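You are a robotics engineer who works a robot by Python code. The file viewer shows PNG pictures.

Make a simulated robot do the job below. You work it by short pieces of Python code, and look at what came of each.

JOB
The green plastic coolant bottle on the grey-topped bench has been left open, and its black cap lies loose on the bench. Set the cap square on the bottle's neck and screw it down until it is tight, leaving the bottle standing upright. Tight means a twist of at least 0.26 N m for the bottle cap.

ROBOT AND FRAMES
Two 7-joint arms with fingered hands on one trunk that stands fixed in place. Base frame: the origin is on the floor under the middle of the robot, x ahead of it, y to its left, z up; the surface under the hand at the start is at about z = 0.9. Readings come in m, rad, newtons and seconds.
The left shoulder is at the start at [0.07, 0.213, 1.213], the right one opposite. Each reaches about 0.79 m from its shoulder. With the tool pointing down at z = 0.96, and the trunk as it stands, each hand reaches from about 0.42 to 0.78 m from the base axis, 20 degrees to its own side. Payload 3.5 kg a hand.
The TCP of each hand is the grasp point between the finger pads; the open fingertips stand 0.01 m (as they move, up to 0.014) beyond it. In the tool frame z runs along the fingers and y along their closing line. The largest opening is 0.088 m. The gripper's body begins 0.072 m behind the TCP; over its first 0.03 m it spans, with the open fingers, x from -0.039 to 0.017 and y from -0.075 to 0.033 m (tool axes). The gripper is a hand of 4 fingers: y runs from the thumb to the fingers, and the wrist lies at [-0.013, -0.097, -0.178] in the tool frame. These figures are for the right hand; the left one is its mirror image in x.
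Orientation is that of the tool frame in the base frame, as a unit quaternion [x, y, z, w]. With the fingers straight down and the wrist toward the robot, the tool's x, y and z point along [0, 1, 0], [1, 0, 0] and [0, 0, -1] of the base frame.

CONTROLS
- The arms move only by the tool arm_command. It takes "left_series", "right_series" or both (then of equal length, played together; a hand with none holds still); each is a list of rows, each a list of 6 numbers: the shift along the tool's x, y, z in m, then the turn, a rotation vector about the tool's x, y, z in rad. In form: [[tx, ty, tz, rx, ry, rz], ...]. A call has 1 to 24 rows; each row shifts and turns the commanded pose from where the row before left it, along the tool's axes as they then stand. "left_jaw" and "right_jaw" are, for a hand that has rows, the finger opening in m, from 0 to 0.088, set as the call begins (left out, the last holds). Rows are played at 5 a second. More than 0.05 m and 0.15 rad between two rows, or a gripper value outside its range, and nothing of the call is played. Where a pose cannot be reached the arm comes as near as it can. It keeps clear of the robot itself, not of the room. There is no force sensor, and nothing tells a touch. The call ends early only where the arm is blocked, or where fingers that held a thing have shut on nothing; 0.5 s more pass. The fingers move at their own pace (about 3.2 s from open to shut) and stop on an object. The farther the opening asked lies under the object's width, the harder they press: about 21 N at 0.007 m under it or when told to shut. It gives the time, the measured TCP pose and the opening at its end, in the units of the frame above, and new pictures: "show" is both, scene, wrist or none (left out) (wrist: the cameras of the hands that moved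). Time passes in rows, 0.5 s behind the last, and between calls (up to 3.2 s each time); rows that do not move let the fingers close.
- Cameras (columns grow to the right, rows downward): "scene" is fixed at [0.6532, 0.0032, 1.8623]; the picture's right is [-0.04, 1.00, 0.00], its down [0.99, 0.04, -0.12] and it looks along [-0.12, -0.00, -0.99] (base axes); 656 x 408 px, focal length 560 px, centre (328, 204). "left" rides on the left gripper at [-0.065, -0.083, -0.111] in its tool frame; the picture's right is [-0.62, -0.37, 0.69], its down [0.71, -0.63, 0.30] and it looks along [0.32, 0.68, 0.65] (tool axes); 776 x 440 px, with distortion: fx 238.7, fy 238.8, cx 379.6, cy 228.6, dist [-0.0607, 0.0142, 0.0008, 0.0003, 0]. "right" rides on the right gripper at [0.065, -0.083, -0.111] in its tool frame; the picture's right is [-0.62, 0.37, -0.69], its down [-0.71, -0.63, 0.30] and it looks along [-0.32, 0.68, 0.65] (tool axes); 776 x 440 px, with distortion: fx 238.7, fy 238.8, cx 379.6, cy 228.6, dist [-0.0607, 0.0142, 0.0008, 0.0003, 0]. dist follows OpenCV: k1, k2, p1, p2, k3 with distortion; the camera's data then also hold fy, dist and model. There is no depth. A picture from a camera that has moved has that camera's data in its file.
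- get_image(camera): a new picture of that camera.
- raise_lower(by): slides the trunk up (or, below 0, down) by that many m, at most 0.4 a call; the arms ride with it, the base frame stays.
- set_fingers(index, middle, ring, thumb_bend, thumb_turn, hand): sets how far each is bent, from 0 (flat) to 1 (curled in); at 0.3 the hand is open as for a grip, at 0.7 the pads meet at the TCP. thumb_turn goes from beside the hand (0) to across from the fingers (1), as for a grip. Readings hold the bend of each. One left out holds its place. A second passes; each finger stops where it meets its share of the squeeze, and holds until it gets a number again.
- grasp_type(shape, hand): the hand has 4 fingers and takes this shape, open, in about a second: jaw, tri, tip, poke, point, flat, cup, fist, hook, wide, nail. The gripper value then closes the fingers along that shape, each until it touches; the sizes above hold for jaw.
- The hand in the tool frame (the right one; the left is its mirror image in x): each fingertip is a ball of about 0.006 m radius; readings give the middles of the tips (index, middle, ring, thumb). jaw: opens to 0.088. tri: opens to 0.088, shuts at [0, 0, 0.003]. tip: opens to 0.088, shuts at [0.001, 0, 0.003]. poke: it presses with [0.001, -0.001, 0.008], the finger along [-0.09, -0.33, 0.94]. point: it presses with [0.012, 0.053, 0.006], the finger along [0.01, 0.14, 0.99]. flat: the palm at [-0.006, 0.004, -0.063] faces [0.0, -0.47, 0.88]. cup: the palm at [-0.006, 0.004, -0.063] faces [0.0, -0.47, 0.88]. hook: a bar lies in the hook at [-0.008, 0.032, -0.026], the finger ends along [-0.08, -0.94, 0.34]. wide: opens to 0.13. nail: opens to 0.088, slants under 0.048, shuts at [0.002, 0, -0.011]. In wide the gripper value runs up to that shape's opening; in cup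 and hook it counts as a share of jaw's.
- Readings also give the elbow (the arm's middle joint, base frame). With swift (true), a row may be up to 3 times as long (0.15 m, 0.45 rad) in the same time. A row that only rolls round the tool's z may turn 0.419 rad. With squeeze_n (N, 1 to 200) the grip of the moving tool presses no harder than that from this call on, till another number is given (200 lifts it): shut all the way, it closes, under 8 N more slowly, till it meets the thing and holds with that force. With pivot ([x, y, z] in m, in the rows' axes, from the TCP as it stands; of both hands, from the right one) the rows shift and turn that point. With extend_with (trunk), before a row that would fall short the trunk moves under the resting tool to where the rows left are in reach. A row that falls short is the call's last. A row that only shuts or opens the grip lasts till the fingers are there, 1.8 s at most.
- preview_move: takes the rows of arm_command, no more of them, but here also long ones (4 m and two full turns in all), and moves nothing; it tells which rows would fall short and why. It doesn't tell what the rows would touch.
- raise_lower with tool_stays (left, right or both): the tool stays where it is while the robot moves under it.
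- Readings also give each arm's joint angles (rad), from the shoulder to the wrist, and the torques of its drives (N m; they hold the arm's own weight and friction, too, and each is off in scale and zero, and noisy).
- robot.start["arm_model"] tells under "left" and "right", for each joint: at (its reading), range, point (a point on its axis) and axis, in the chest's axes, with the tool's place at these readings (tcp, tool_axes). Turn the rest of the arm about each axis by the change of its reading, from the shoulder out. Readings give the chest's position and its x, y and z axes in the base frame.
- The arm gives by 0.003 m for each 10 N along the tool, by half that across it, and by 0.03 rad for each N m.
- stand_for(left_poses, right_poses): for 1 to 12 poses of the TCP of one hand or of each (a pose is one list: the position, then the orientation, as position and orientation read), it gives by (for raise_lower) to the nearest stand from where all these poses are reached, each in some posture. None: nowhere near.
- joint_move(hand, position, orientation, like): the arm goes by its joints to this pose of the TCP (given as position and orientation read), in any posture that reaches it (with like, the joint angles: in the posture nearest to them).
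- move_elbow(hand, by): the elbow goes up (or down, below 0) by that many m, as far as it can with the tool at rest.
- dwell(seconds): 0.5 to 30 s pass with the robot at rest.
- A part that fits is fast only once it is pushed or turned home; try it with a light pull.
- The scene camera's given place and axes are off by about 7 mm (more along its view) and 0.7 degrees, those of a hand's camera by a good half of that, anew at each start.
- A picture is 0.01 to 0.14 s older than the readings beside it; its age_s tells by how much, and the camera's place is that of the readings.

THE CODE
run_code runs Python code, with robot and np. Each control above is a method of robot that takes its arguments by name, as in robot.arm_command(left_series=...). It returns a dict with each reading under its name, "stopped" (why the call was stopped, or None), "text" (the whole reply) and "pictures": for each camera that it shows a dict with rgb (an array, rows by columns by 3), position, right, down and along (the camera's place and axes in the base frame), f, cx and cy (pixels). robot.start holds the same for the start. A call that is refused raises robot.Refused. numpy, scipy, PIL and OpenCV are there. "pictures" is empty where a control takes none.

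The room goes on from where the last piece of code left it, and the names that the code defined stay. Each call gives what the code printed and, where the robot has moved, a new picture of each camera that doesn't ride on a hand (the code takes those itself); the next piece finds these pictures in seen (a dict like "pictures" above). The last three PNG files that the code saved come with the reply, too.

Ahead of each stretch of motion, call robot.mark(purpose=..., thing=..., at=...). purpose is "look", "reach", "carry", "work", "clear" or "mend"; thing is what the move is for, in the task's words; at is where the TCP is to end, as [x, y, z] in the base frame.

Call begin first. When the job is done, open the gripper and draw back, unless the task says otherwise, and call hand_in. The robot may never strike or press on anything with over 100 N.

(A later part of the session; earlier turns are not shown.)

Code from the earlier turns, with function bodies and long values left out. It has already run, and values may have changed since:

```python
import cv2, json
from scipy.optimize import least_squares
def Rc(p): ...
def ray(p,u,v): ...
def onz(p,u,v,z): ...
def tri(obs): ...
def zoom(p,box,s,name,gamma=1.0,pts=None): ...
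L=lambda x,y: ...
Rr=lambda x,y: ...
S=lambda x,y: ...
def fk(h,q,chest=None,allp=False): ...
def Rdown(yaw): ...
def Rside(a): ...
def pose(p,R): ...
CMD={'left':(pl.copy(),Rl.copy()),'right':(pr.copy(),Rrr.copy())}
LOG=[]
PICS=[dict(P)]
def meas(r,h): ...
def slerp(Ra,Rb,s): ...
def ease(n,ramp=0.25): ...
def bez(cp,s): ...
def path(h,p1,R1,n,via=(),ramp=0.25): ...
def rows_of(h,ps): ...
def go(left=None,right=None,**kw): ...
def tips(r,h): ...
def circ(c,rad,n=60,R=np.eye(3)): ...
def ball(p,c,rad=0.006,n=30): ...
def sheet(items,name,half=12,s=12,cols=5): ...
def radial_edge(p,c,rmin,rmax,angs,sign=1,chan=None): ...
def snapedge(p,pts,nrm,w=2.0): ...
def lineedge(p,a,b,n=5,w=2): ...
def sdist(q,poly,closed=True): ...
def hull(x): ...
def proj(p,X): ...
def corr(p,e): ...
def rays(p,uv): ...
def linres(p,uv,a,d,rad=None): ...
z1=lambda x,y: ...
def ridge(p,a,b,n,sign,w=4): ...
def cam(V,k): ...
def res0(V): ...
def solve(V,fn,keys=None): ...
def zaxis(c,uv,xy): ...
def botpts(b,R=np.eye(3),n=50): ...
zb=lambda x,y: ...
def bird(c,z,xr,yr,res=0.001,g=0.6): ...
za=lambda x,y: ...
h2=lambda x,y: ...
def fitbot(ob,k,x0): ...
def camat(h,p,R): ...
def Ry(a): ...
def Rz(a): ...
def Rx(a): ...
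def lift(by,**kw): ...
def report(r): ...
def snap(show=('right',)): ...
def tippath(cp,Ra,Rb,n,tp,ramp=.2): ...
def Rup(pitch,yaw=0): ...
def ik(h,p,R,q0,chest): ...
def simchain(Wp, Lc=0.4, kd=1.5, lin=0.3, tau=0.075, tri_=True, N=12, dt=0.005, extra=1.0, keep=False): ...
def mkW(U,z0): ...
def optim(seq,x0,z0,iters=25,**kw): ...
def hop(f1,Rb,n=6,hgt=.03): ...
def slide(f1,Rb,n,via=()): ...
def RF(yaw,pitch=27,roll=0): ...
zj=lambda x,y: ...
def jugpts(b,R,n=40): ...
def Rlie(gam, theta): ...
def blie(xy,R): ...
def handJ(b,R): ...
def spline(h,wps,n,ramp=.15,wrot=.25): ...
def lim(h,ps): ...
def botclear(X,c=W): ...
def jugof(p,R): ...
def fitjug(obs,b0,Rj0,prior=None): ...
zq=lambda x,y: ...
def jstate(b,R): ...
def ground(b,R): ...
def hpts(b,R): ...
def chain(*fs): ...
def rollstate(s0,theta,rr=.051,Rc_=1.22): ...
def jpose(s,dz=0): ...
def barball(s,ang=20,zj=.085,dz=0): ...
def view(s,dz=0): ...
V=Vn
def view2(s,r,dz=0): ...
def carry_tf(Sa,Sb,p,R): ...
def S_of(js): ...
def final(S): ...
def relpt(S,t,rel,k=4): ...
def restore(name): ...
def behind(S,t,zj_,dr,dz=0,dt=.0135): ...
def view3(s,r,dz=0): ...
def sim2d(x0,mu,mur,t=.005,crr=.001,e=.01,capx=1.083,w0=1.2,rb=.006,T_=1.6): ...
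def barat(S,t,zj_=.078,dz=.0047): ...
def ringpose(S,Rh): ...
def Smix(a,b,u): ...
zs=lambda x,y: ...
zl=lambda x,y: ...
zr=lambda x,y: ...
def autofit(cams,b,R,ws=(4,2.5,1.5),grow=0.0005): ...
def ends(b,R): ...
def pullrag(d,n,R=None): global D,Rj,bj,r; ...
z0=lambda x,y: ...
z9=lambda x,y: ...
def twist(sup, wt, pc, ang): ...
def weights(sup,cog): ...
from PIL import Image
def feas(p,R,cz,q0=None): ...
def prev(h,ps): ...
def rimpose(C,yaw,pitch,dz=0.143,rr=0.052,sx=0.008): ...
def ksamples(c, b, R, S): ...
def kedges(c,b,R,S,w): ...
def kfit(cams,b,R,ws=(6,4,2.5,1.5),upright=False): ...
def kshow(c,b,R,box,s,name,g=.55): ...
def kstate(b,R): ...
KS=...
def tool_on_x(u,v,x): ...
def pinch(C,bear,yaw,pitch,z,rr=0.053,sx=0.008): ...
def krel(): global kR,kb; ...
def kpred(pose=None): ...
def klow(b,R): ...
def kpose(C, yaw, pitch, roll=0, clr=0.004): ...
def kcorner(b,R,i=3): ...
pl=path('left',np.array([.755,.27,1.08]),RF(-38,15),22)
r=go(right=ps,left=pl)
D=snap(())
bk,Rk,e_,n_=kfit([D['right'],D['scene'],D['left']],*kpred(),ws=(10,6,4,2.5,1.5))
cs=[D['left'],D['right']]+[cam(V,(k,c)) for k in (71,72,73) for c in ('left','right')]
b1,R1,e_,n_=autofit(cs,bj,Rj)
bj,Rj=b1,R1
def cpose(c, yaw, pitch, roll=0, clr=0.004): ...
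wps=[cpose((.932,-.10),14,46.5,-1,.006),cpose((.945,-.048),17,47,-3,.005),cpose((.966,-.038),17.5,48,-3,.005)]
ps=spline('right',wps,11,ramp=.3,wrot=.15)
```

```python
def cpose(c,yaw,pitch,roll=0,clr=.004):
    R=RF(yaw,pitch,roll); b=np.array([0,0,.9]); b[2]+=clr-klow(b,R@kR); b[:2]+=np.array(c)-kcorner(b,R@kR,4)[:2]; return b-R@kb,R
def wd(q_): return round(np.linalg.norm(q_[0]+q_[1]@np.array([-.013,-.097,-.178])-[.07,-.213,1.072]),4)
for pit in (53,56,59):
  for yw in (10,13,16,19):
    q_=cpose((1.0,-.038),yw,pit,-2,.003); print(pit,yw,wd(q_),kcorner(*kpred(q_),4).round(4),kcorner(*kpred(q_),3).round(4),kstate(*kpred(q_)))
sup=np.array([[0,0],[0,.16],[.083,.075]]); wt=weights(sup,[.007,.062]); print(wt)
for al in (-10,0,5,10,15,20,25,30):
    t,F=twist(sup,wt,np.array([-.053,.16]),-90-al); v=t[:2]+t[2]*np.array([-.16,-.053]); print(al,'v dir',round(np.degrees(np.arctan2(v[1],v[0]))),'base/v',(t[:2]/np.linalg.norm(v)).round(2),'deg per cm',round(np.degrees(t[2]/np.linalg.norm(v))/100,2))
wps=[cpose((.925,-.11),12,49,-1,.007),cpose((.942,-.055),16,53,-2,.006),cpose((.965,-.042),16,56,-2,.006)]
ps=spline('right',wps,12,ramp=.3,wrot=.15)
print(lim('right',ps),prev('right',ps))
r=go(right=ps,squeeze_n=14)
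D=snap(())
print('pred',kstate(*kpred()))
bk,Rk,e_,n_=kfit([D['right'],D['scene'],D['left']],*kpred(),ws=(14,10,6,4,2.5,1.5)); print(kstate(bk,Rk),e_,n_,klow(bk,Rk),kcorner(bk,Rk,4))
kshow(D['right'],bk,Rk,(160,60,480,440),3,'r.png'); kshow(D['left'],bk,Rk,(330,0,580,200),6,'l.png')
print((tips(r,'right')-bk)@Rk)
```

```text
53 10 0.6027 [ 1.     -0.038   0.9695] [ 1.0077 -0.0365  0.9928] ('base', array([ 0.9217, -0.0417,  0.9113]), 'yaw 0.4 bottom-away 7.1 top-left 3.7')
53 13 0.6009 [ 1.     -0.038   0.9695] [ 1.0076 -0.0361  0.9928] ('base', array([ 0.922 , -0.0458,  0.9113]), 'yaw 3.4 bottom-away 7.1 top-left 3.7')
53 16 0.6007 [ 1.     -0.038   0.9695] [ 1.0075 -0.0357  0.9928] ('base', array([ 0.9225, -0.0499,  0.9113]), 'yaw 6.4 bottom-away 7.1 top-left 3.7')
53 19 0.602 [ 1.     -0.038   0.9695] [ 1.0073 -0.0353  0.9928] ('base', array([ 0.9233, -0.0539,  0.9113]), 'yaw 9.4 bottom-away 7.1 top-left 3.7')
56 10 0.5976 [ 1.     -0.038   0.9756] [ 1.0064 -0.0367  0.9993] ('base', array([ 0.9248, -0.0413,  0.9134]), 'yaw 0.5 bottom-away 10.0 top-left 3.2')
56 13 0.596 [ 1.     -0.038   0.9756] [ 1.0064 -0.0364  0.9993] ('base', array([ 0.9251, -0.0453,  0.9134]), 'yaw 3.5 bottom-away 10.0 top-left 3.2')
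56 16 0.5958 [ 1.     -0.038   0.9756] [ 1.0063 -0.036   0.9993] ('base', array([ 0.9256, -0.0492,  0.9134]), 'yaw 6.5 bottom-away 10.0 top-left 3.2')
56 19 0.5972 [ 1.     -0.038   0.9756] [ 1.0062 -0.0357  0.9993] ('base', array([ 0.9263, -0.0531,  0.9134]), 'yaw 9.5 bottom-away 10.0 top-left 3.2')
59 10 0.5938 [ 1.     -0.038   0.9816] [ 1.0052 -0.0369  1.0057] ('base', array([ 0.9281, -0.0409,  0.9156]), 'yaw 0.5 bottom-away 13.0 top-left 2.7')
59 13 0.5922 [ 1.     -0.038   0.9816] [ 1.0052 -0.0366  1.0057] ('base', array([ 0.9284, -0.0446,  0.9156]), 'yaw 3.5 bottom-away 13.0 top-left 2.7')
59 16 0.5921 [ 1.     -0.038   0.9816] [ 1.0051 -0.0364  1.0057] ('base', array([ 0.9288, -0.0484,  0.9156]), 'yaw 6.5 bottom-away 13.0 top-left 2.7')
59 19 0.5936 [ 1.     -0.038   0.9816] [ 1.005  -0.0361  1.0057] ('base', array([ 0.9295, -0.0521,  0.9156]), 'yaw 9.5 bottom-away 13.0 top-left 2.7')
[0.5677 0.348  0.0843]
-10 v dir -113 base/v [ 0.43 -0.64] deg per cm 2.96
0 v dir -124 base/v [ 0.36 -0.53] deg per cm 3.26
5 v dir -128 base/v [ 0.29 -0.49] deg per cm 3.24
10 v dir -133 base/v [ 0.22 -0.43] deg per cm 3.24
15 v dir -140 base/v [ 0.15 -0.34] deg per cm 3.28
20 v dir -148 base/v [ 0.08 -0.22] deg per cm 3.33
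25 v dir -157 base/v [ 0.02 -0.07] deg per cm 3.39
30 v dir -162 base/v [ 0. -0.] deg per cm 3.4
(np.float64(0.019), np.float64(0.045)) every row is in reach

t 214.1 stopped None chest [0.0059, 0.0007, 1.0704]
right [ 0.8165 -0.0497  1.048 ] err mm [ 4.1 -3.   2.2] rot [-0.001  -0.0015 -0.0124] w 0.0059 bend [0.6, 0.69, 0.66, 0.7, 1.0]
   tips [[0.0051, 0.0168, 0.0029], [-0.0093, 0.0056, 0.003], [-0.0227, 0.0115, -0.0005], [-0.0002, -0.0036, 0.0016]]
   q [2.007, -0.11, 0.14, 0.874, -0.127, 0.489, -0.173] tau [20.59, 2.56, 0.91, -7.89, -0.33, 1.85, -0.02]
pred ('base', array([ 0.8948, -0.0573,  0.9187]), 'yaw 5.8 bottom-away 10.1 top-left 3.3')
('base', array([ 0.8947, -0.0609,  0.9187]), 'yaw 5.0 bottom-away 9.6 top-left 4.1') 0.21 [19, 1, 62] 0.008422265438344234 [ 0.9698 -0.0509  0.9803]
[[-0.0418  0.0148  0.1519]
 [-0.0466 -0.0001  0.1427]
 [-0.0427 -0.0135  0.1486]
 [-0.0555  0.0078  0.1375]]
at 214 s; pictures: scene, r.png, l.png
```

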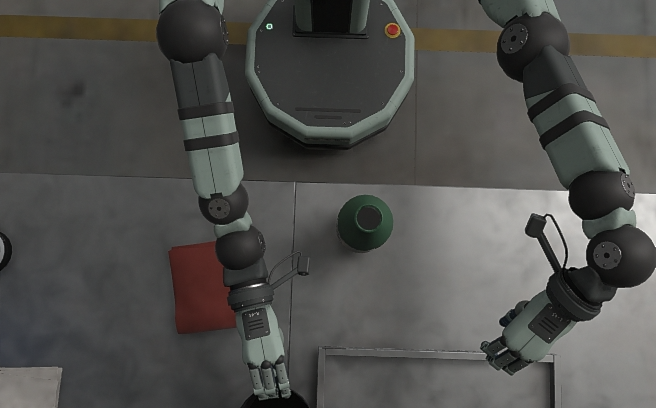

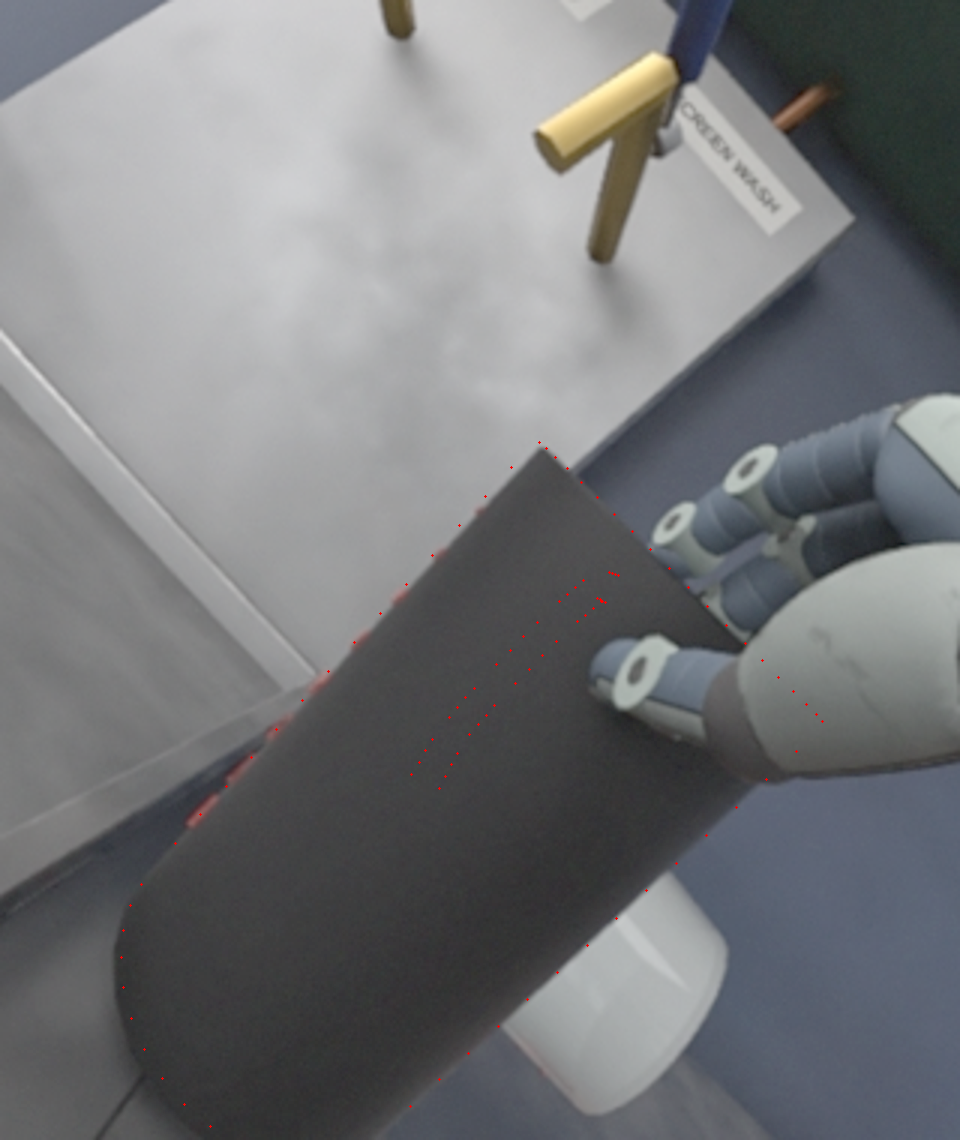

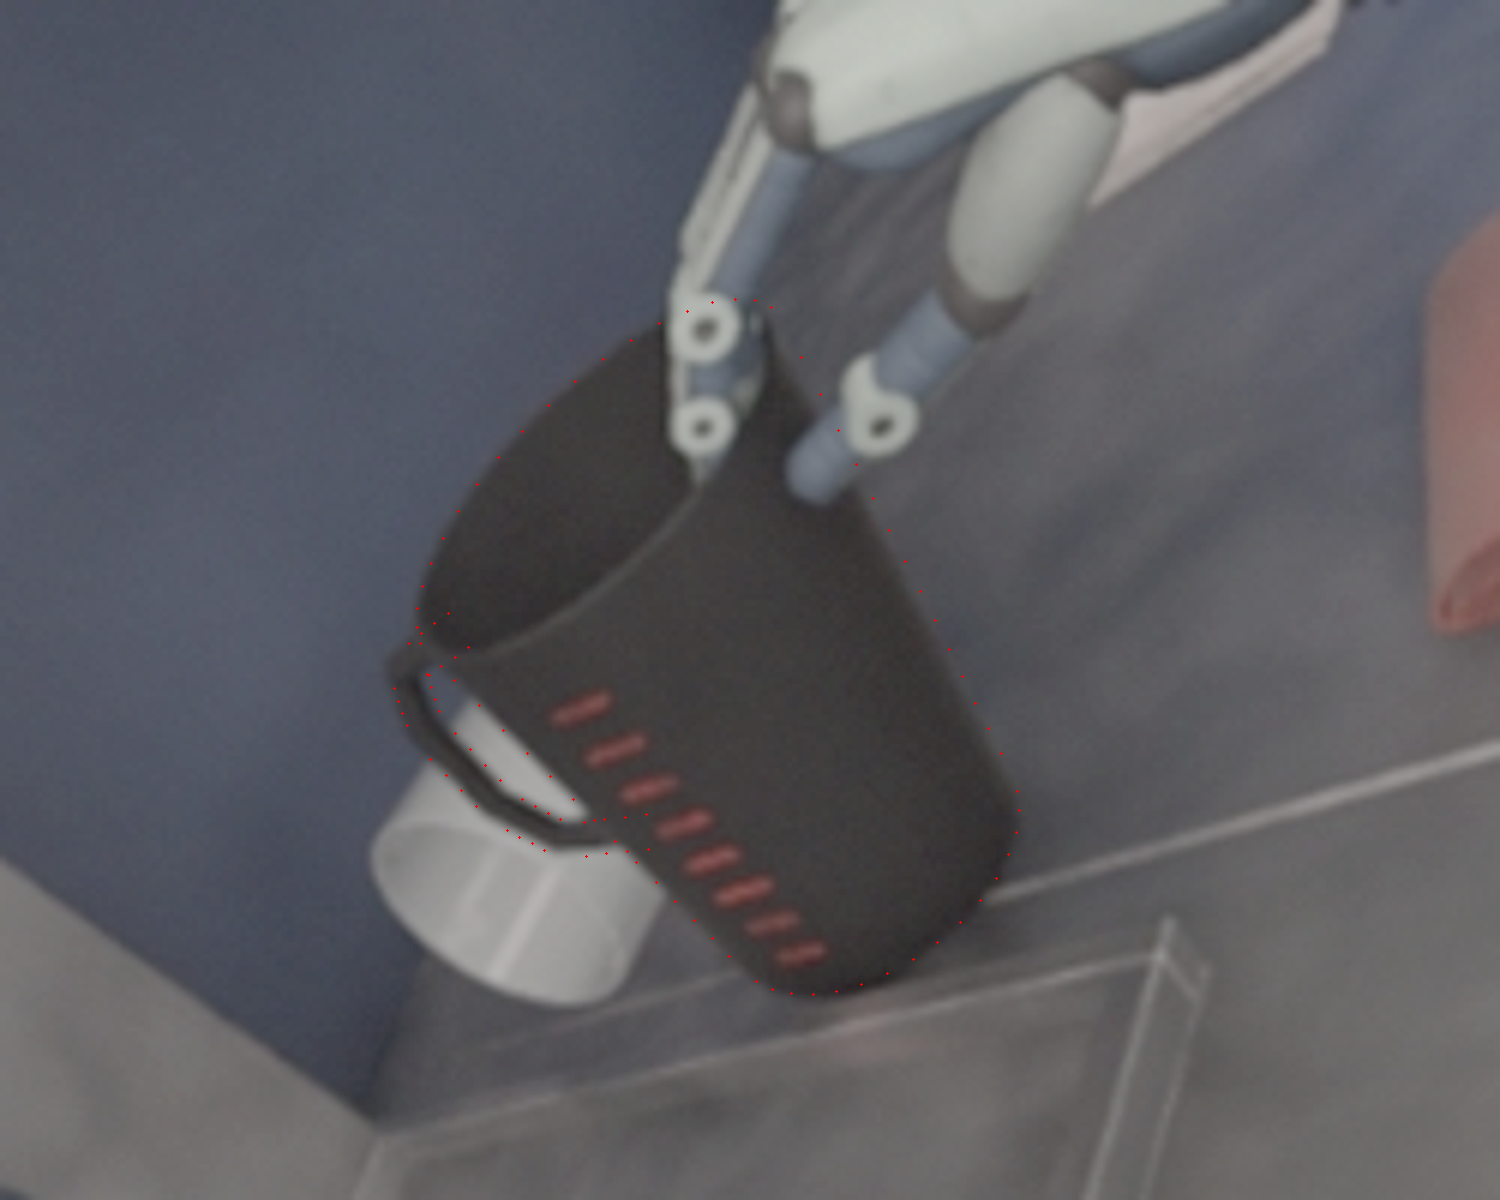

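```python
krel(); CMD['right']=meas(r,'right')
def wd(q_): return round(np.linalg.norm(q_[0]+q_[1]@np.array([-.013,-.097,-.178])-[.07,-.213,LOG[-1]['chest position'][2]]),4)
wps=[cpose((.976,-.0415),17,56.5,-3,.005),cpose((.9995,-.0375),17,57,-3,.003)]
ps=spline('right',wps,7,ramp=.3,wrot=.15)
print(lim('right',ps),prev('right',ps),wd(ps[-1]),kstate(*kpred(ps[-1])))
def look(box=(360,60,520,200),s=9,fitj=True):
    global D,bk,Rk,bj,Rj
    D=snap(())
    print('pred',kstate(*kpred()),kcorner(*kpred(),4).round(4))
    bk,Rk,e_,n_=kfit([D['right'],D['scene'],D['left']],*kpred(),ws=(8,6,4,2.5,1.5)); print('fit ',kstate(bk,Rk),kcorner(bk,Rk,4).round(4),e_,n_,round(klow(bk,Rk),4))
    zoom(D['right'],(160,60,480,440),3,'r.png',.55,proj(D['right'],jugpts(bj,Rj)))
    zoom(D['left'],box,s,'l.png',.55,np.vstack([proj(D['left'],jugpts(bj,Rj)),ksamples(D['left'],bk,Rk,KS)[0]]))
if 'every' in prev('right',ps):
    r=go(right=ps); look()
```

```text
(np.float64(0.007), np.float64(0.022)) every row is in reach
 0.5941 ('base', array([ 0.926 , -0.0505,  0.9143]), 'yaw 6.9 bottom-away 10.7 top-left 4.8')
t 216.1 stopped None chest [0.006, 0.0008, 1.0704]
right [ 0.8442 -0.0407  1.0432] err mm [-0.7 -0.4  1.3] rot [-0.0059 -0.0023 -0.002 ] w 0.0082 bend [0.6, 0.7, 0.66, 0.71, 1.0]
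   tips [[0.0051, 0.0168, 0.0029], [-0.0099, 0.0072, 0.0033], [-0.0227, 0.0115, -0.0005], [0.0006, -0.0042, 0.0011]]
   q [1.738, -0.138, 0.094, 0.372, -0.157, 0.269, -0.161] tau [21.67, 1.52, 1.23, -7.93, -0.17, 1.95, -0.05]
pred ('base', array([ 0.9256, -0.0518,  0.9159]), 'yaw 6.9 bottom-away 10.7 top-left 5.2') [ 0.9989 -0.0386  0.979 ]
fit  ('base', array([ 0.9257, -0.049 ,  0.9133]), 'yaw 5.9 bottom-away 9.4 top-left 4.1') [ 1.0008 -0.0378  0.9747] 0.25 [28, 0, 72] 0.0031
at 216 s; pictures: scene, r.png, l.png
```

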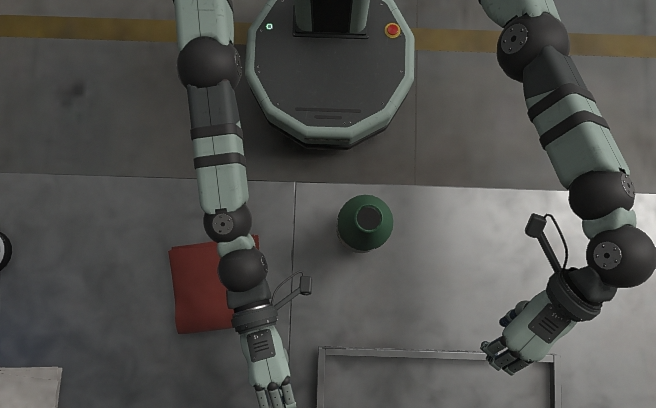

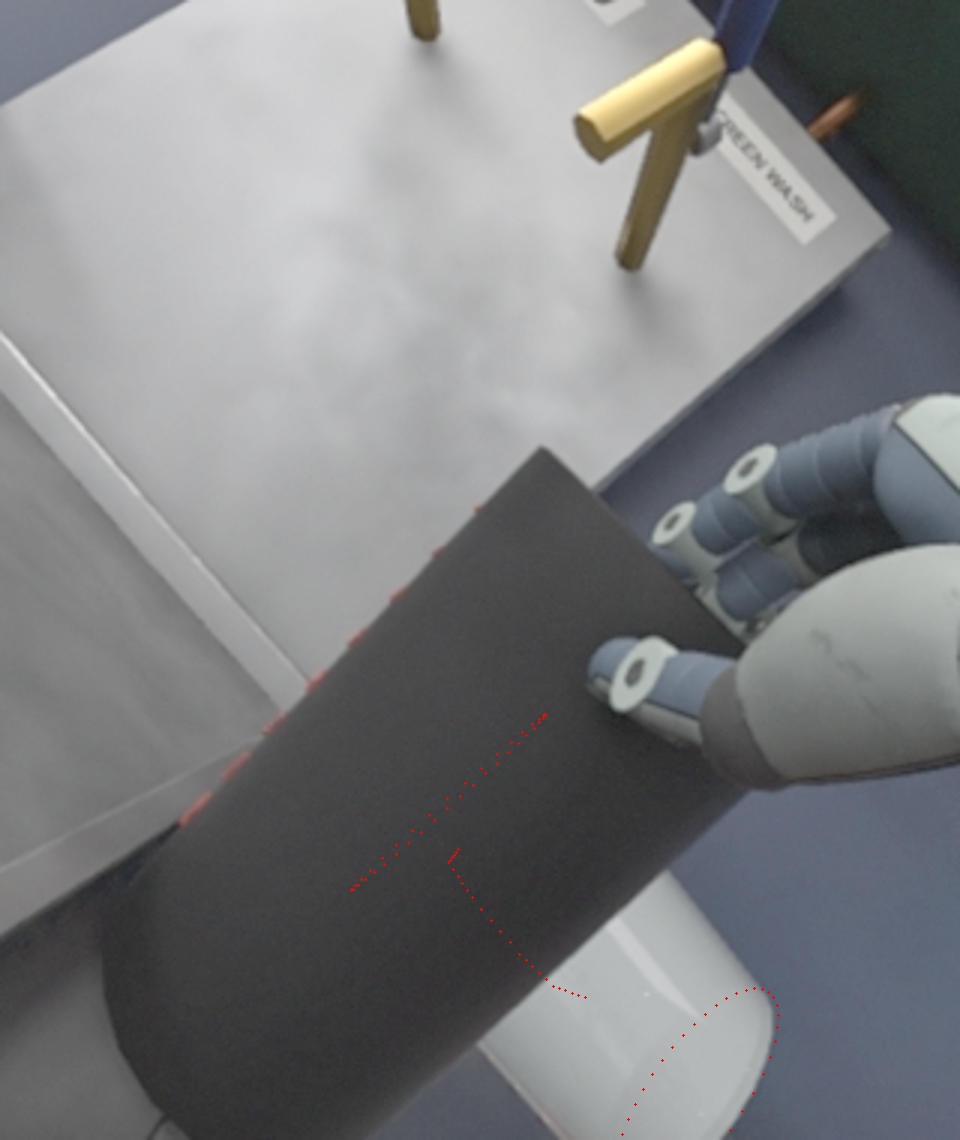

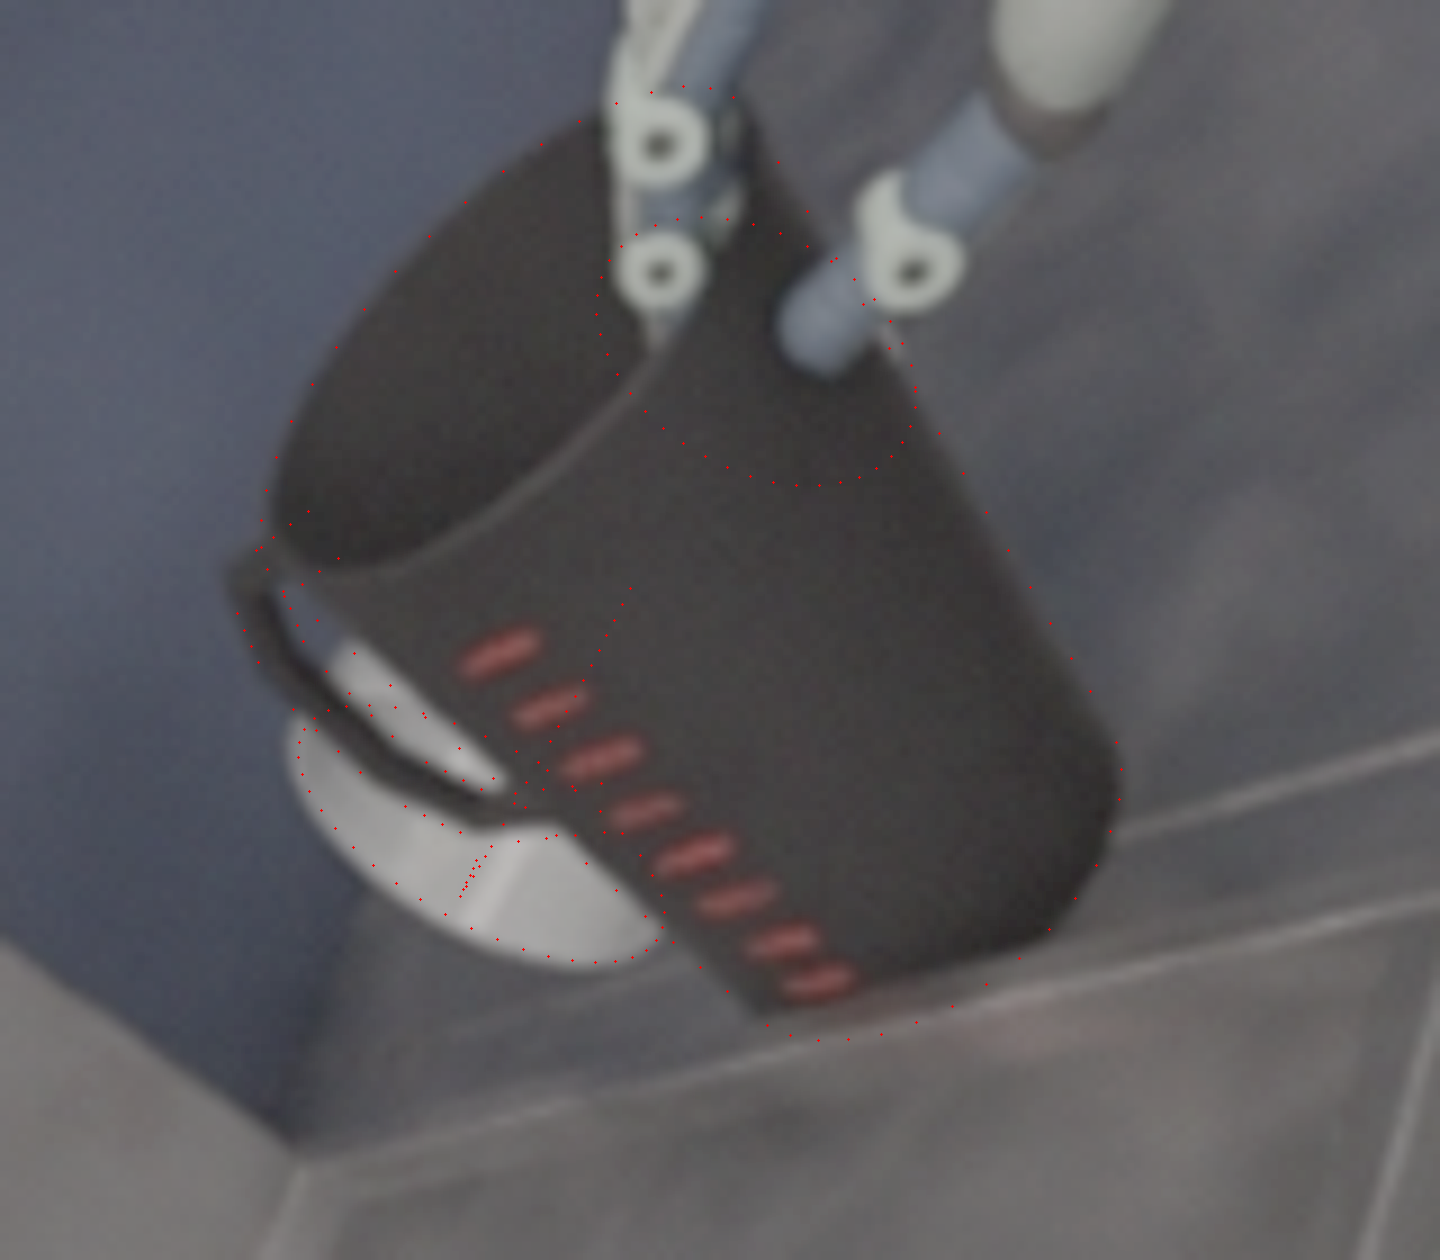

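```python
krel(); CMD['right']=meas(r,'right')
wps=[cpose((1.0025,-.048),15,57,-4,.003),cpose((.994,-.073),10,56,-5,.003)]
ps=spline('right',wps,9,ramp=.25,wrot=.1)
print(lim('right',ps),prev('right',ps),[wd(p_) for p_ in ps],kstate(*kpred(ps[-1])))
if 'every' in prev('right',ps):
    robot.mark(purpose='mend',thing='clear jug, to fetch the black cap',at=ps[-1][0].tolist())
    r=go(right=ps); look()
```

```text
(np.float64(0.003), np.float64(0.019)) every row is in reach
 [np.float64(0.5933), np.float64(0.5934), np.float64(0.5929), np.float64(0.5918), np.float64(0.5903), np.float64(0.5883), np.float64(0.5858), np.float64(0.5839), np.float64(0.5832)] ('base', array([ 0.9173, -0.0769,  0.9134]), 'yaw -0.8 bottom-away 8.7 top-left 6.0')
t 219.2 stopped None chest [0.0061, 0.0008, 1.0704]
right [ 0.8381 -0.0551  1.0429] err mm [-1.  -0.4 -0.8] rot [ 0.0058 -0.0029 -0.0028] w 0.0064 bend [0.61, 0.7, 0.66, 0.7, 1.0]
   tips [[0.0051, 0.0168, 0.0029], [-0.0099, 0.0072, 0.0033], [-0.0237, 0.0097, -0.0001], [-0.0002, -0.0042, 0.0016]]
   q [1.881, -0.161, 0.134, 0.634, 0.012, 0.391, -0.157] tau [21.19, 1.99, 0.82, -7.61, 0.01, 1.92, 0.0]
pred ('base', array([ 0.9167, -0.0767,  0.9127]), 'yaw -1.0 bottom-away 8.9 top-left 5.6') [ 0.9932 -0.0734  0.9733]
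fit  ('base', array([ 0.9191, -0.0761,  0.9145]), 'yaw 0.4 bottom-away 9.8 top-left 5.8') [ 0.9945 -0.0707  0.9764] 0.26 [14, 1, 68] 0.0034
at 219 s; pictures: scene, r.png, l.png
```

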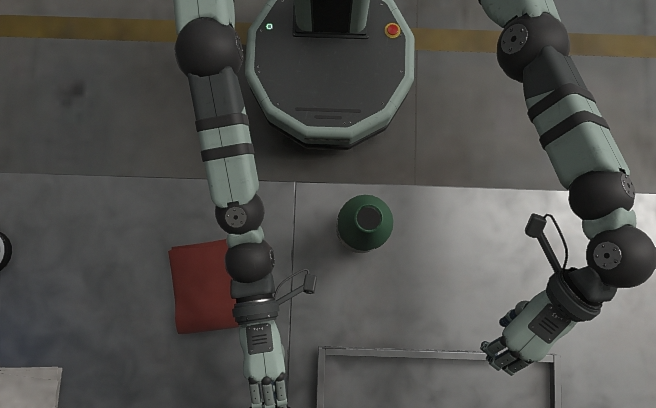

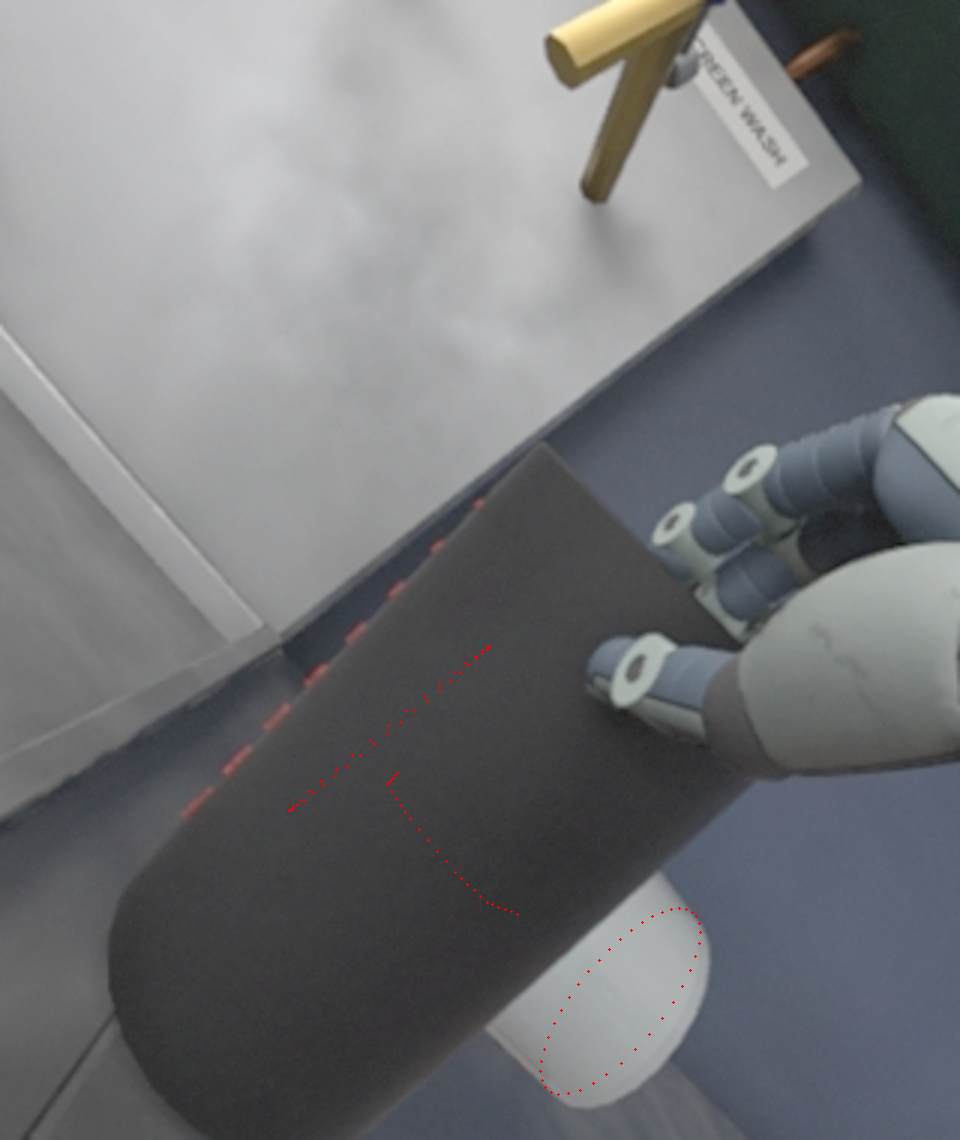

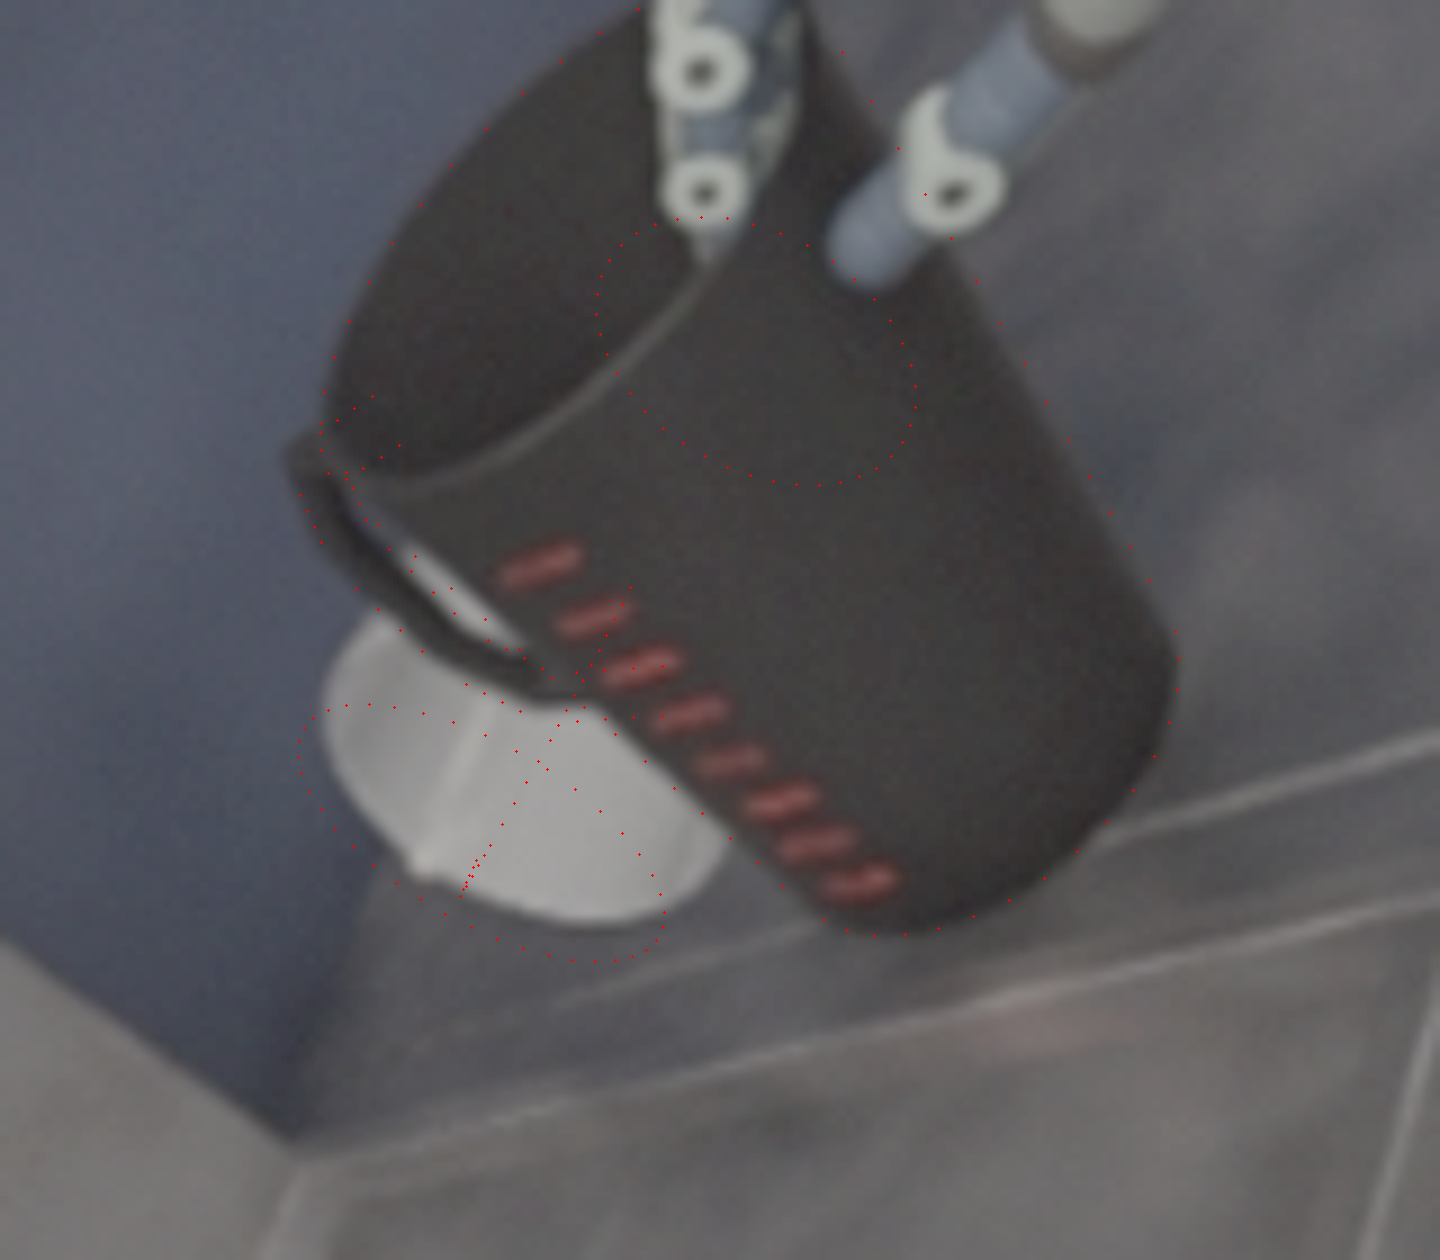

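```python
from matplotlib.path import Path as MPath
```

```text
Traceback (most recent call last):
  File "code157", line 1, in <module>
    from matplotlib.path import Path as MPath
ModuleNotFoundError: No module named 'matplotlib'
at 219 s; pictures: none, as the robot has not moved
```

```python
JS=dict(h=0.159,r0=0.0485,r1=0.0548)
def jplan(s,theta=None):
    # s=(base x, base y, gam deg); jug lying on the bench, handle at theta from the top toward the far side
    t=np.arctan2(JS['r1']-JS['r0'],JS['h']); g=Rz(s[2]); z=g@np.array([0,np.cos(t),np.sin(t)]); f_=g[:,0]; up=np.cross(f_,z)
    th=np.radians(119 if theta is None else theta); x=np.cos(th)*up+np.sin(th)*f_
    return np.array([s[0],s[1],.9008+JS['r0']]),np.array([x,np.cross(z,x),z]).T
def jring(b,R,n=90): return np.vstack([circ(b+R[:,2]*JS['h'],JS['r1'],n,R),circ(b,JS['r0'],n,R)])
def jhandle(b,R): H=KS['H']; hp=np.vstack([np.linspace(H[i],H[i+1],6) for i in range(5)]); return b+np.c_[hp[:,0],0*hp[:,0],hp[:,1]+.001]@R.T
def jfit(cams,s,occ=None,ws=(8,5,3,2,1.5)):
    s=np.array(s,float); sil=lambda c,s:hull(proj(c,jring(*jplan(s))))
    for w in ws:
        obs=[]
        for c in cams:
            h=sil(c,s); hc=np.vstack([h,h[:1]]); d=np.r_[0,np.cumsum(np.linalg.norm(np.diff(hc,axis=0),axis=1))]; u=np.linspace(0,d[-1],160,endpoint=False)
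            at=lambda u:np.c_[np.interp(u%d[-1],d,hc[:,0]),np.interp(u%d[-1],d,hc[:,1])]
            q=at(u); t=at(u+1)-at(u-1); n=np.c_[t[:,1],-t[:,0]]; n/=np.linalg.norm(n,axis=1)[:,None]; n*=np.sign(((q-q.mean(0))*n).sum(1))[:,None]
            H,W_=c['rgb'].shape[:2]; ok=(q[:,0]>10)&(q[:,0]<W_-10)&(q[:,1]>10)&(q[:,1]<H-10)
            if occ is not None:
                ho=hull(proj(c,occ)).astype(np.float32); ok&=np.array([cv2.pointPolygonTest(ho,(float(a),float(b_)),True)<-3 for a,b_ in q])
            q,n=q[ok],n[ok]
            if len(q)==0: continue
            e=snapedge(c,q,n,w); g=c['rgb'].astype(float); px=lambda u:g[np.clip(u[:,1].astype(int),0,H-1),np.clip(u[:,0].astype(int),0,W_-1)]
            i_,o_=px(e-2.5*n),px(e+2.5*n); ok=(i_.mean(1)>o_.mean(1)*1.25)&(np.abs(i_[:,1]-i_[:,2])<.045*i_.mean(1)+2)
            if ok.any(): obs.append((c,e[ok]))
        s0=s.copy(); f=lambda x:np.concatenate([sdist(e,sil(c,x)) for c,e in obs]+[(x-s0)*[5,5,.02]])
        s_=least_squares(f,s,x_scale=[.003,.003,1],loss='cauchy',f_scale=max(.5,w/4)); s=s_.x
    return s,round(np.median(np.abs(s_.fun)),2),[len(e) for c,e in obs]
def kbody(b,R): return np.vstack([circ(b,KS['r0'],30,R),circ(b+R[:,2]*KS['h'],KS['r1'],30,R)])
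def jsay(s):
    b,R=jplan(s); m_=b+R[:,2]*JS['h']; return 'base',b[:2].round(4),'gam %.1f'%s[2],'mouth',m_[:2].round(4),'near rim',(m_-Rz(s[2])[:,0]*JS['r1'])[:2].round(4)
N=len(PICS)
sj,e_,n_=jfit([cam(V,(N-4,'left')),cam(V,(N-4,'right'))],[1.0152,-.219,-9.7],ws=(3,2,1.5)); print('before',jsay(sj),e_,n_)
sj0,e_,n_=jfit([cam(V,(N-2,'left')),cam(V,(N-2,'right'))],sj,occ=kbody(*kpred(meas(LOG[-2],'right'))),ws=(3,2,1.5)); print('before',jsay(sj0),e_,n_)
sj,e_,n_=jfit([D['left'],D['right']],[1.02,-.235,-3],occ=kbody(bk,Rk)); print('now',jsay(sj),e_,n_)
b_,R_=jplan(sj)
zoom(D['left'],(380,110,460,180),16,'l.png',.55,proj(D['left'],np.vstack([jring(b_,R_),jhandle(b_,R_)])))
zoom(D['right'],(300,330,420,440),9,'r.png',.55,proj(D['right'],np.vstack([jring(b_,R_),jhandle(b_,R_)])))
for th in (119,110,100,90): print(th,proj(D['left'],jhandle(*jplan(sj,th))[5:6]))
```

```text
before ('base', array([ 1.0176, -0.2178]), 'gam -6.7', 'mouth', array([ 1.0361, -0.06  ]), 'near rim', array([ 0.9817, -0.0536])) 0.29 [160, 88]
before ('base', array([ 1.0119, -0.213 ]), 'gam -7.9', 'mouth', array([ 1.0338, -0.0556]), 'near rim', array([ 0.9795, -0.0481])) 0.52 [39, 44]
now ('base', array([ 1.0235, -0.2312]), 'gam -2.6', 'mouth', array([ 1.0308, -0.0725]), 'near rim', array([ 0.9761, -0.0699])) 0.3 [51, 56]
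119 [[414.0868 156.895 ]]
110 [[409.7759 154.538 ]]
100 [[405.2601 151.5262]]
90 [[401.1218 148.1522]]
at 219 s; pictures: l.png, r.png
```

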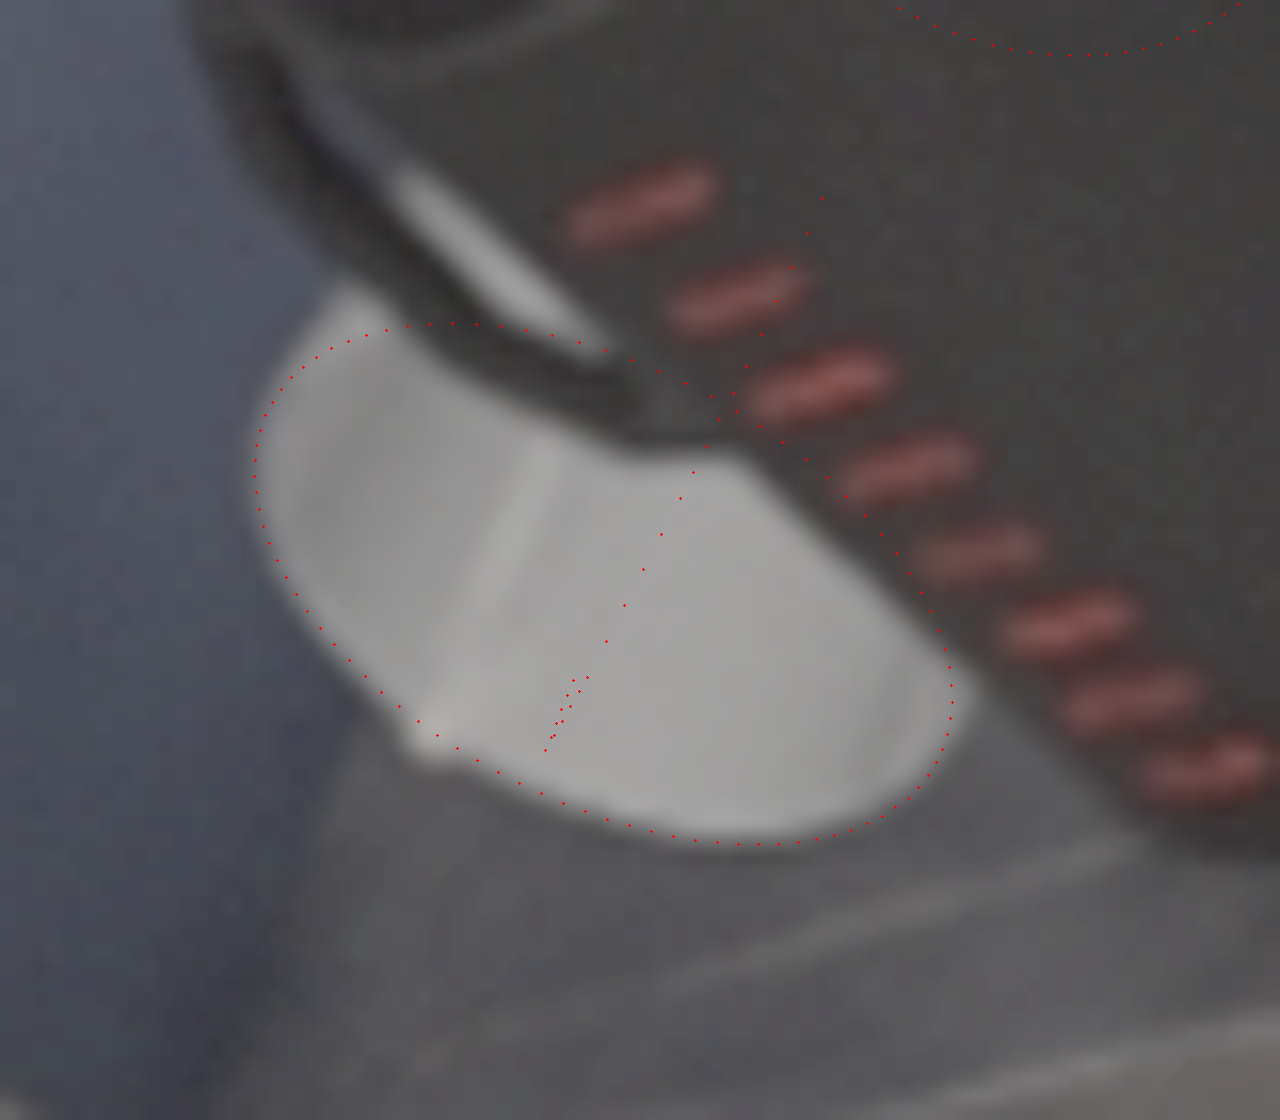

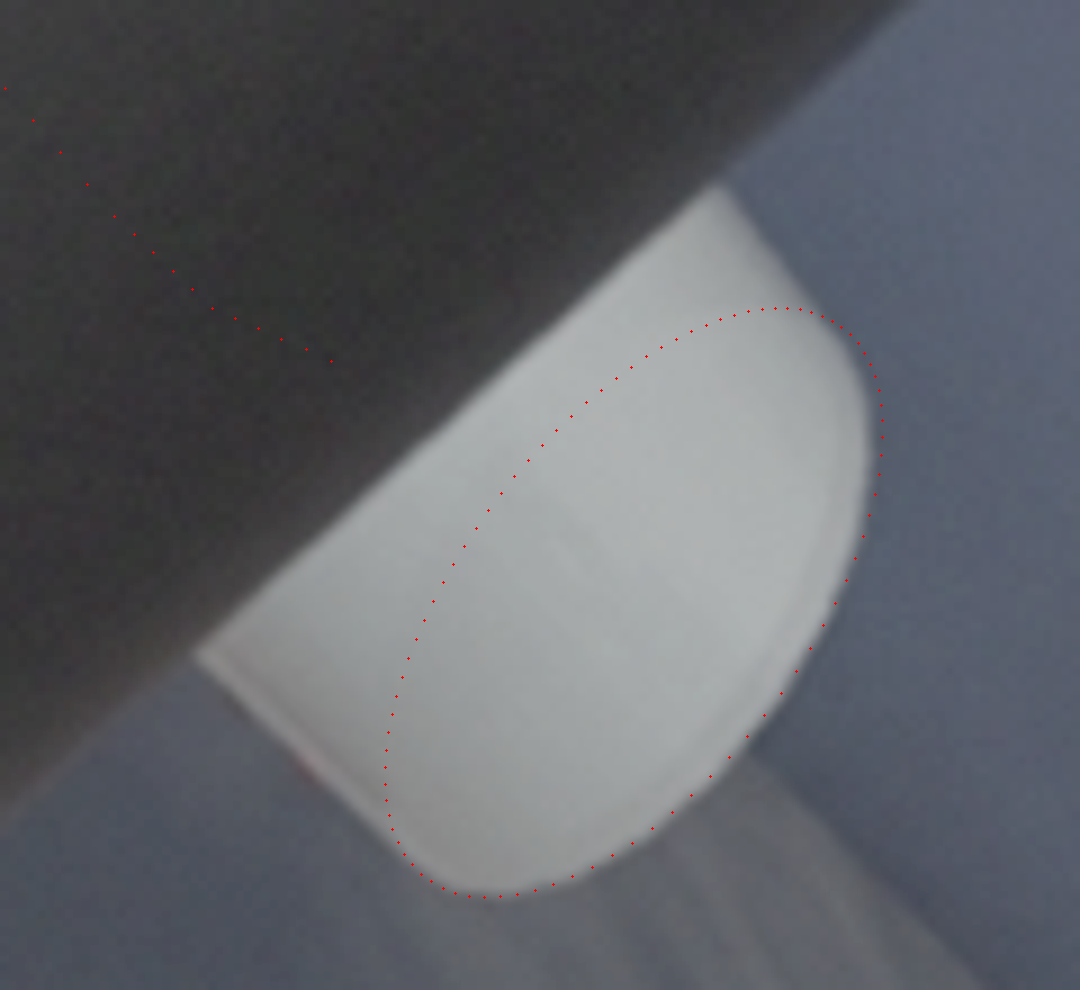

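```python
def enh(c,box,s,lo,hi,pts=()):
    im=np.array(Image.fromarray(c['rgb']).crop(box).resize(((box[2]-box[0])*s,(box[3]-box[1])*s),Image.BICUBIC)).astype(float).mean(2)
    im=np.repeat((np.clip((im-lo)/(hi-lo),0,1)*255).astype(np.uint8)[...,None],3,2).copy()
    for col,P_ in pts:
        for q in P_: cv2.circle(im,(int(round((q[0]-box[0])*s)),int(round((q[1]-box[1])*s))),1,col,-1)
    return im
ims=[]
for k,s_ in ((68,[1.018,-.2175,-9.9]),(71,[1.0152,-.219,-9.7]),(N-4,[1.0152,-.219,-9.2]),(N-3,[1.0152,-.219,-9.2]),(N-2,[1.0152,-.219,-9.2]),(N-1,sj)):
    c=cam(V,(k,'left')); b_,R_=jplan(s_); m_=proj(c,b_+R_[:,2]*.159)[0].astype(int); box=(m_[0]-30,m_[1]-35,m_[0]+30,m_[1]+25)
    if k==68: c=dict(c); c['rgb']=np.mean([PICS[j]['left']['rgb'] for j in (68,69,70)],0).astype(np.uint8)
    v=np.median(c['rgb'][m_[1]+2:m_[1]+8,m_[0]-6:m_[0]].mean(2))
    pts=[(col,proj(c,jhandle(*jplan(s_,th))[[0,5,11,17]])) for col,th in (((255,0,0),119),((0,160,255),106))]
    ims.append(enh(c,box,10,v-25,v+15,pts))
Image.fromarray(np.vstack([np.hstack(ims[:3]),np.hstack(ims[3:])])).save('a.png')
```

```text
at 219 s; pictures: a.png
```

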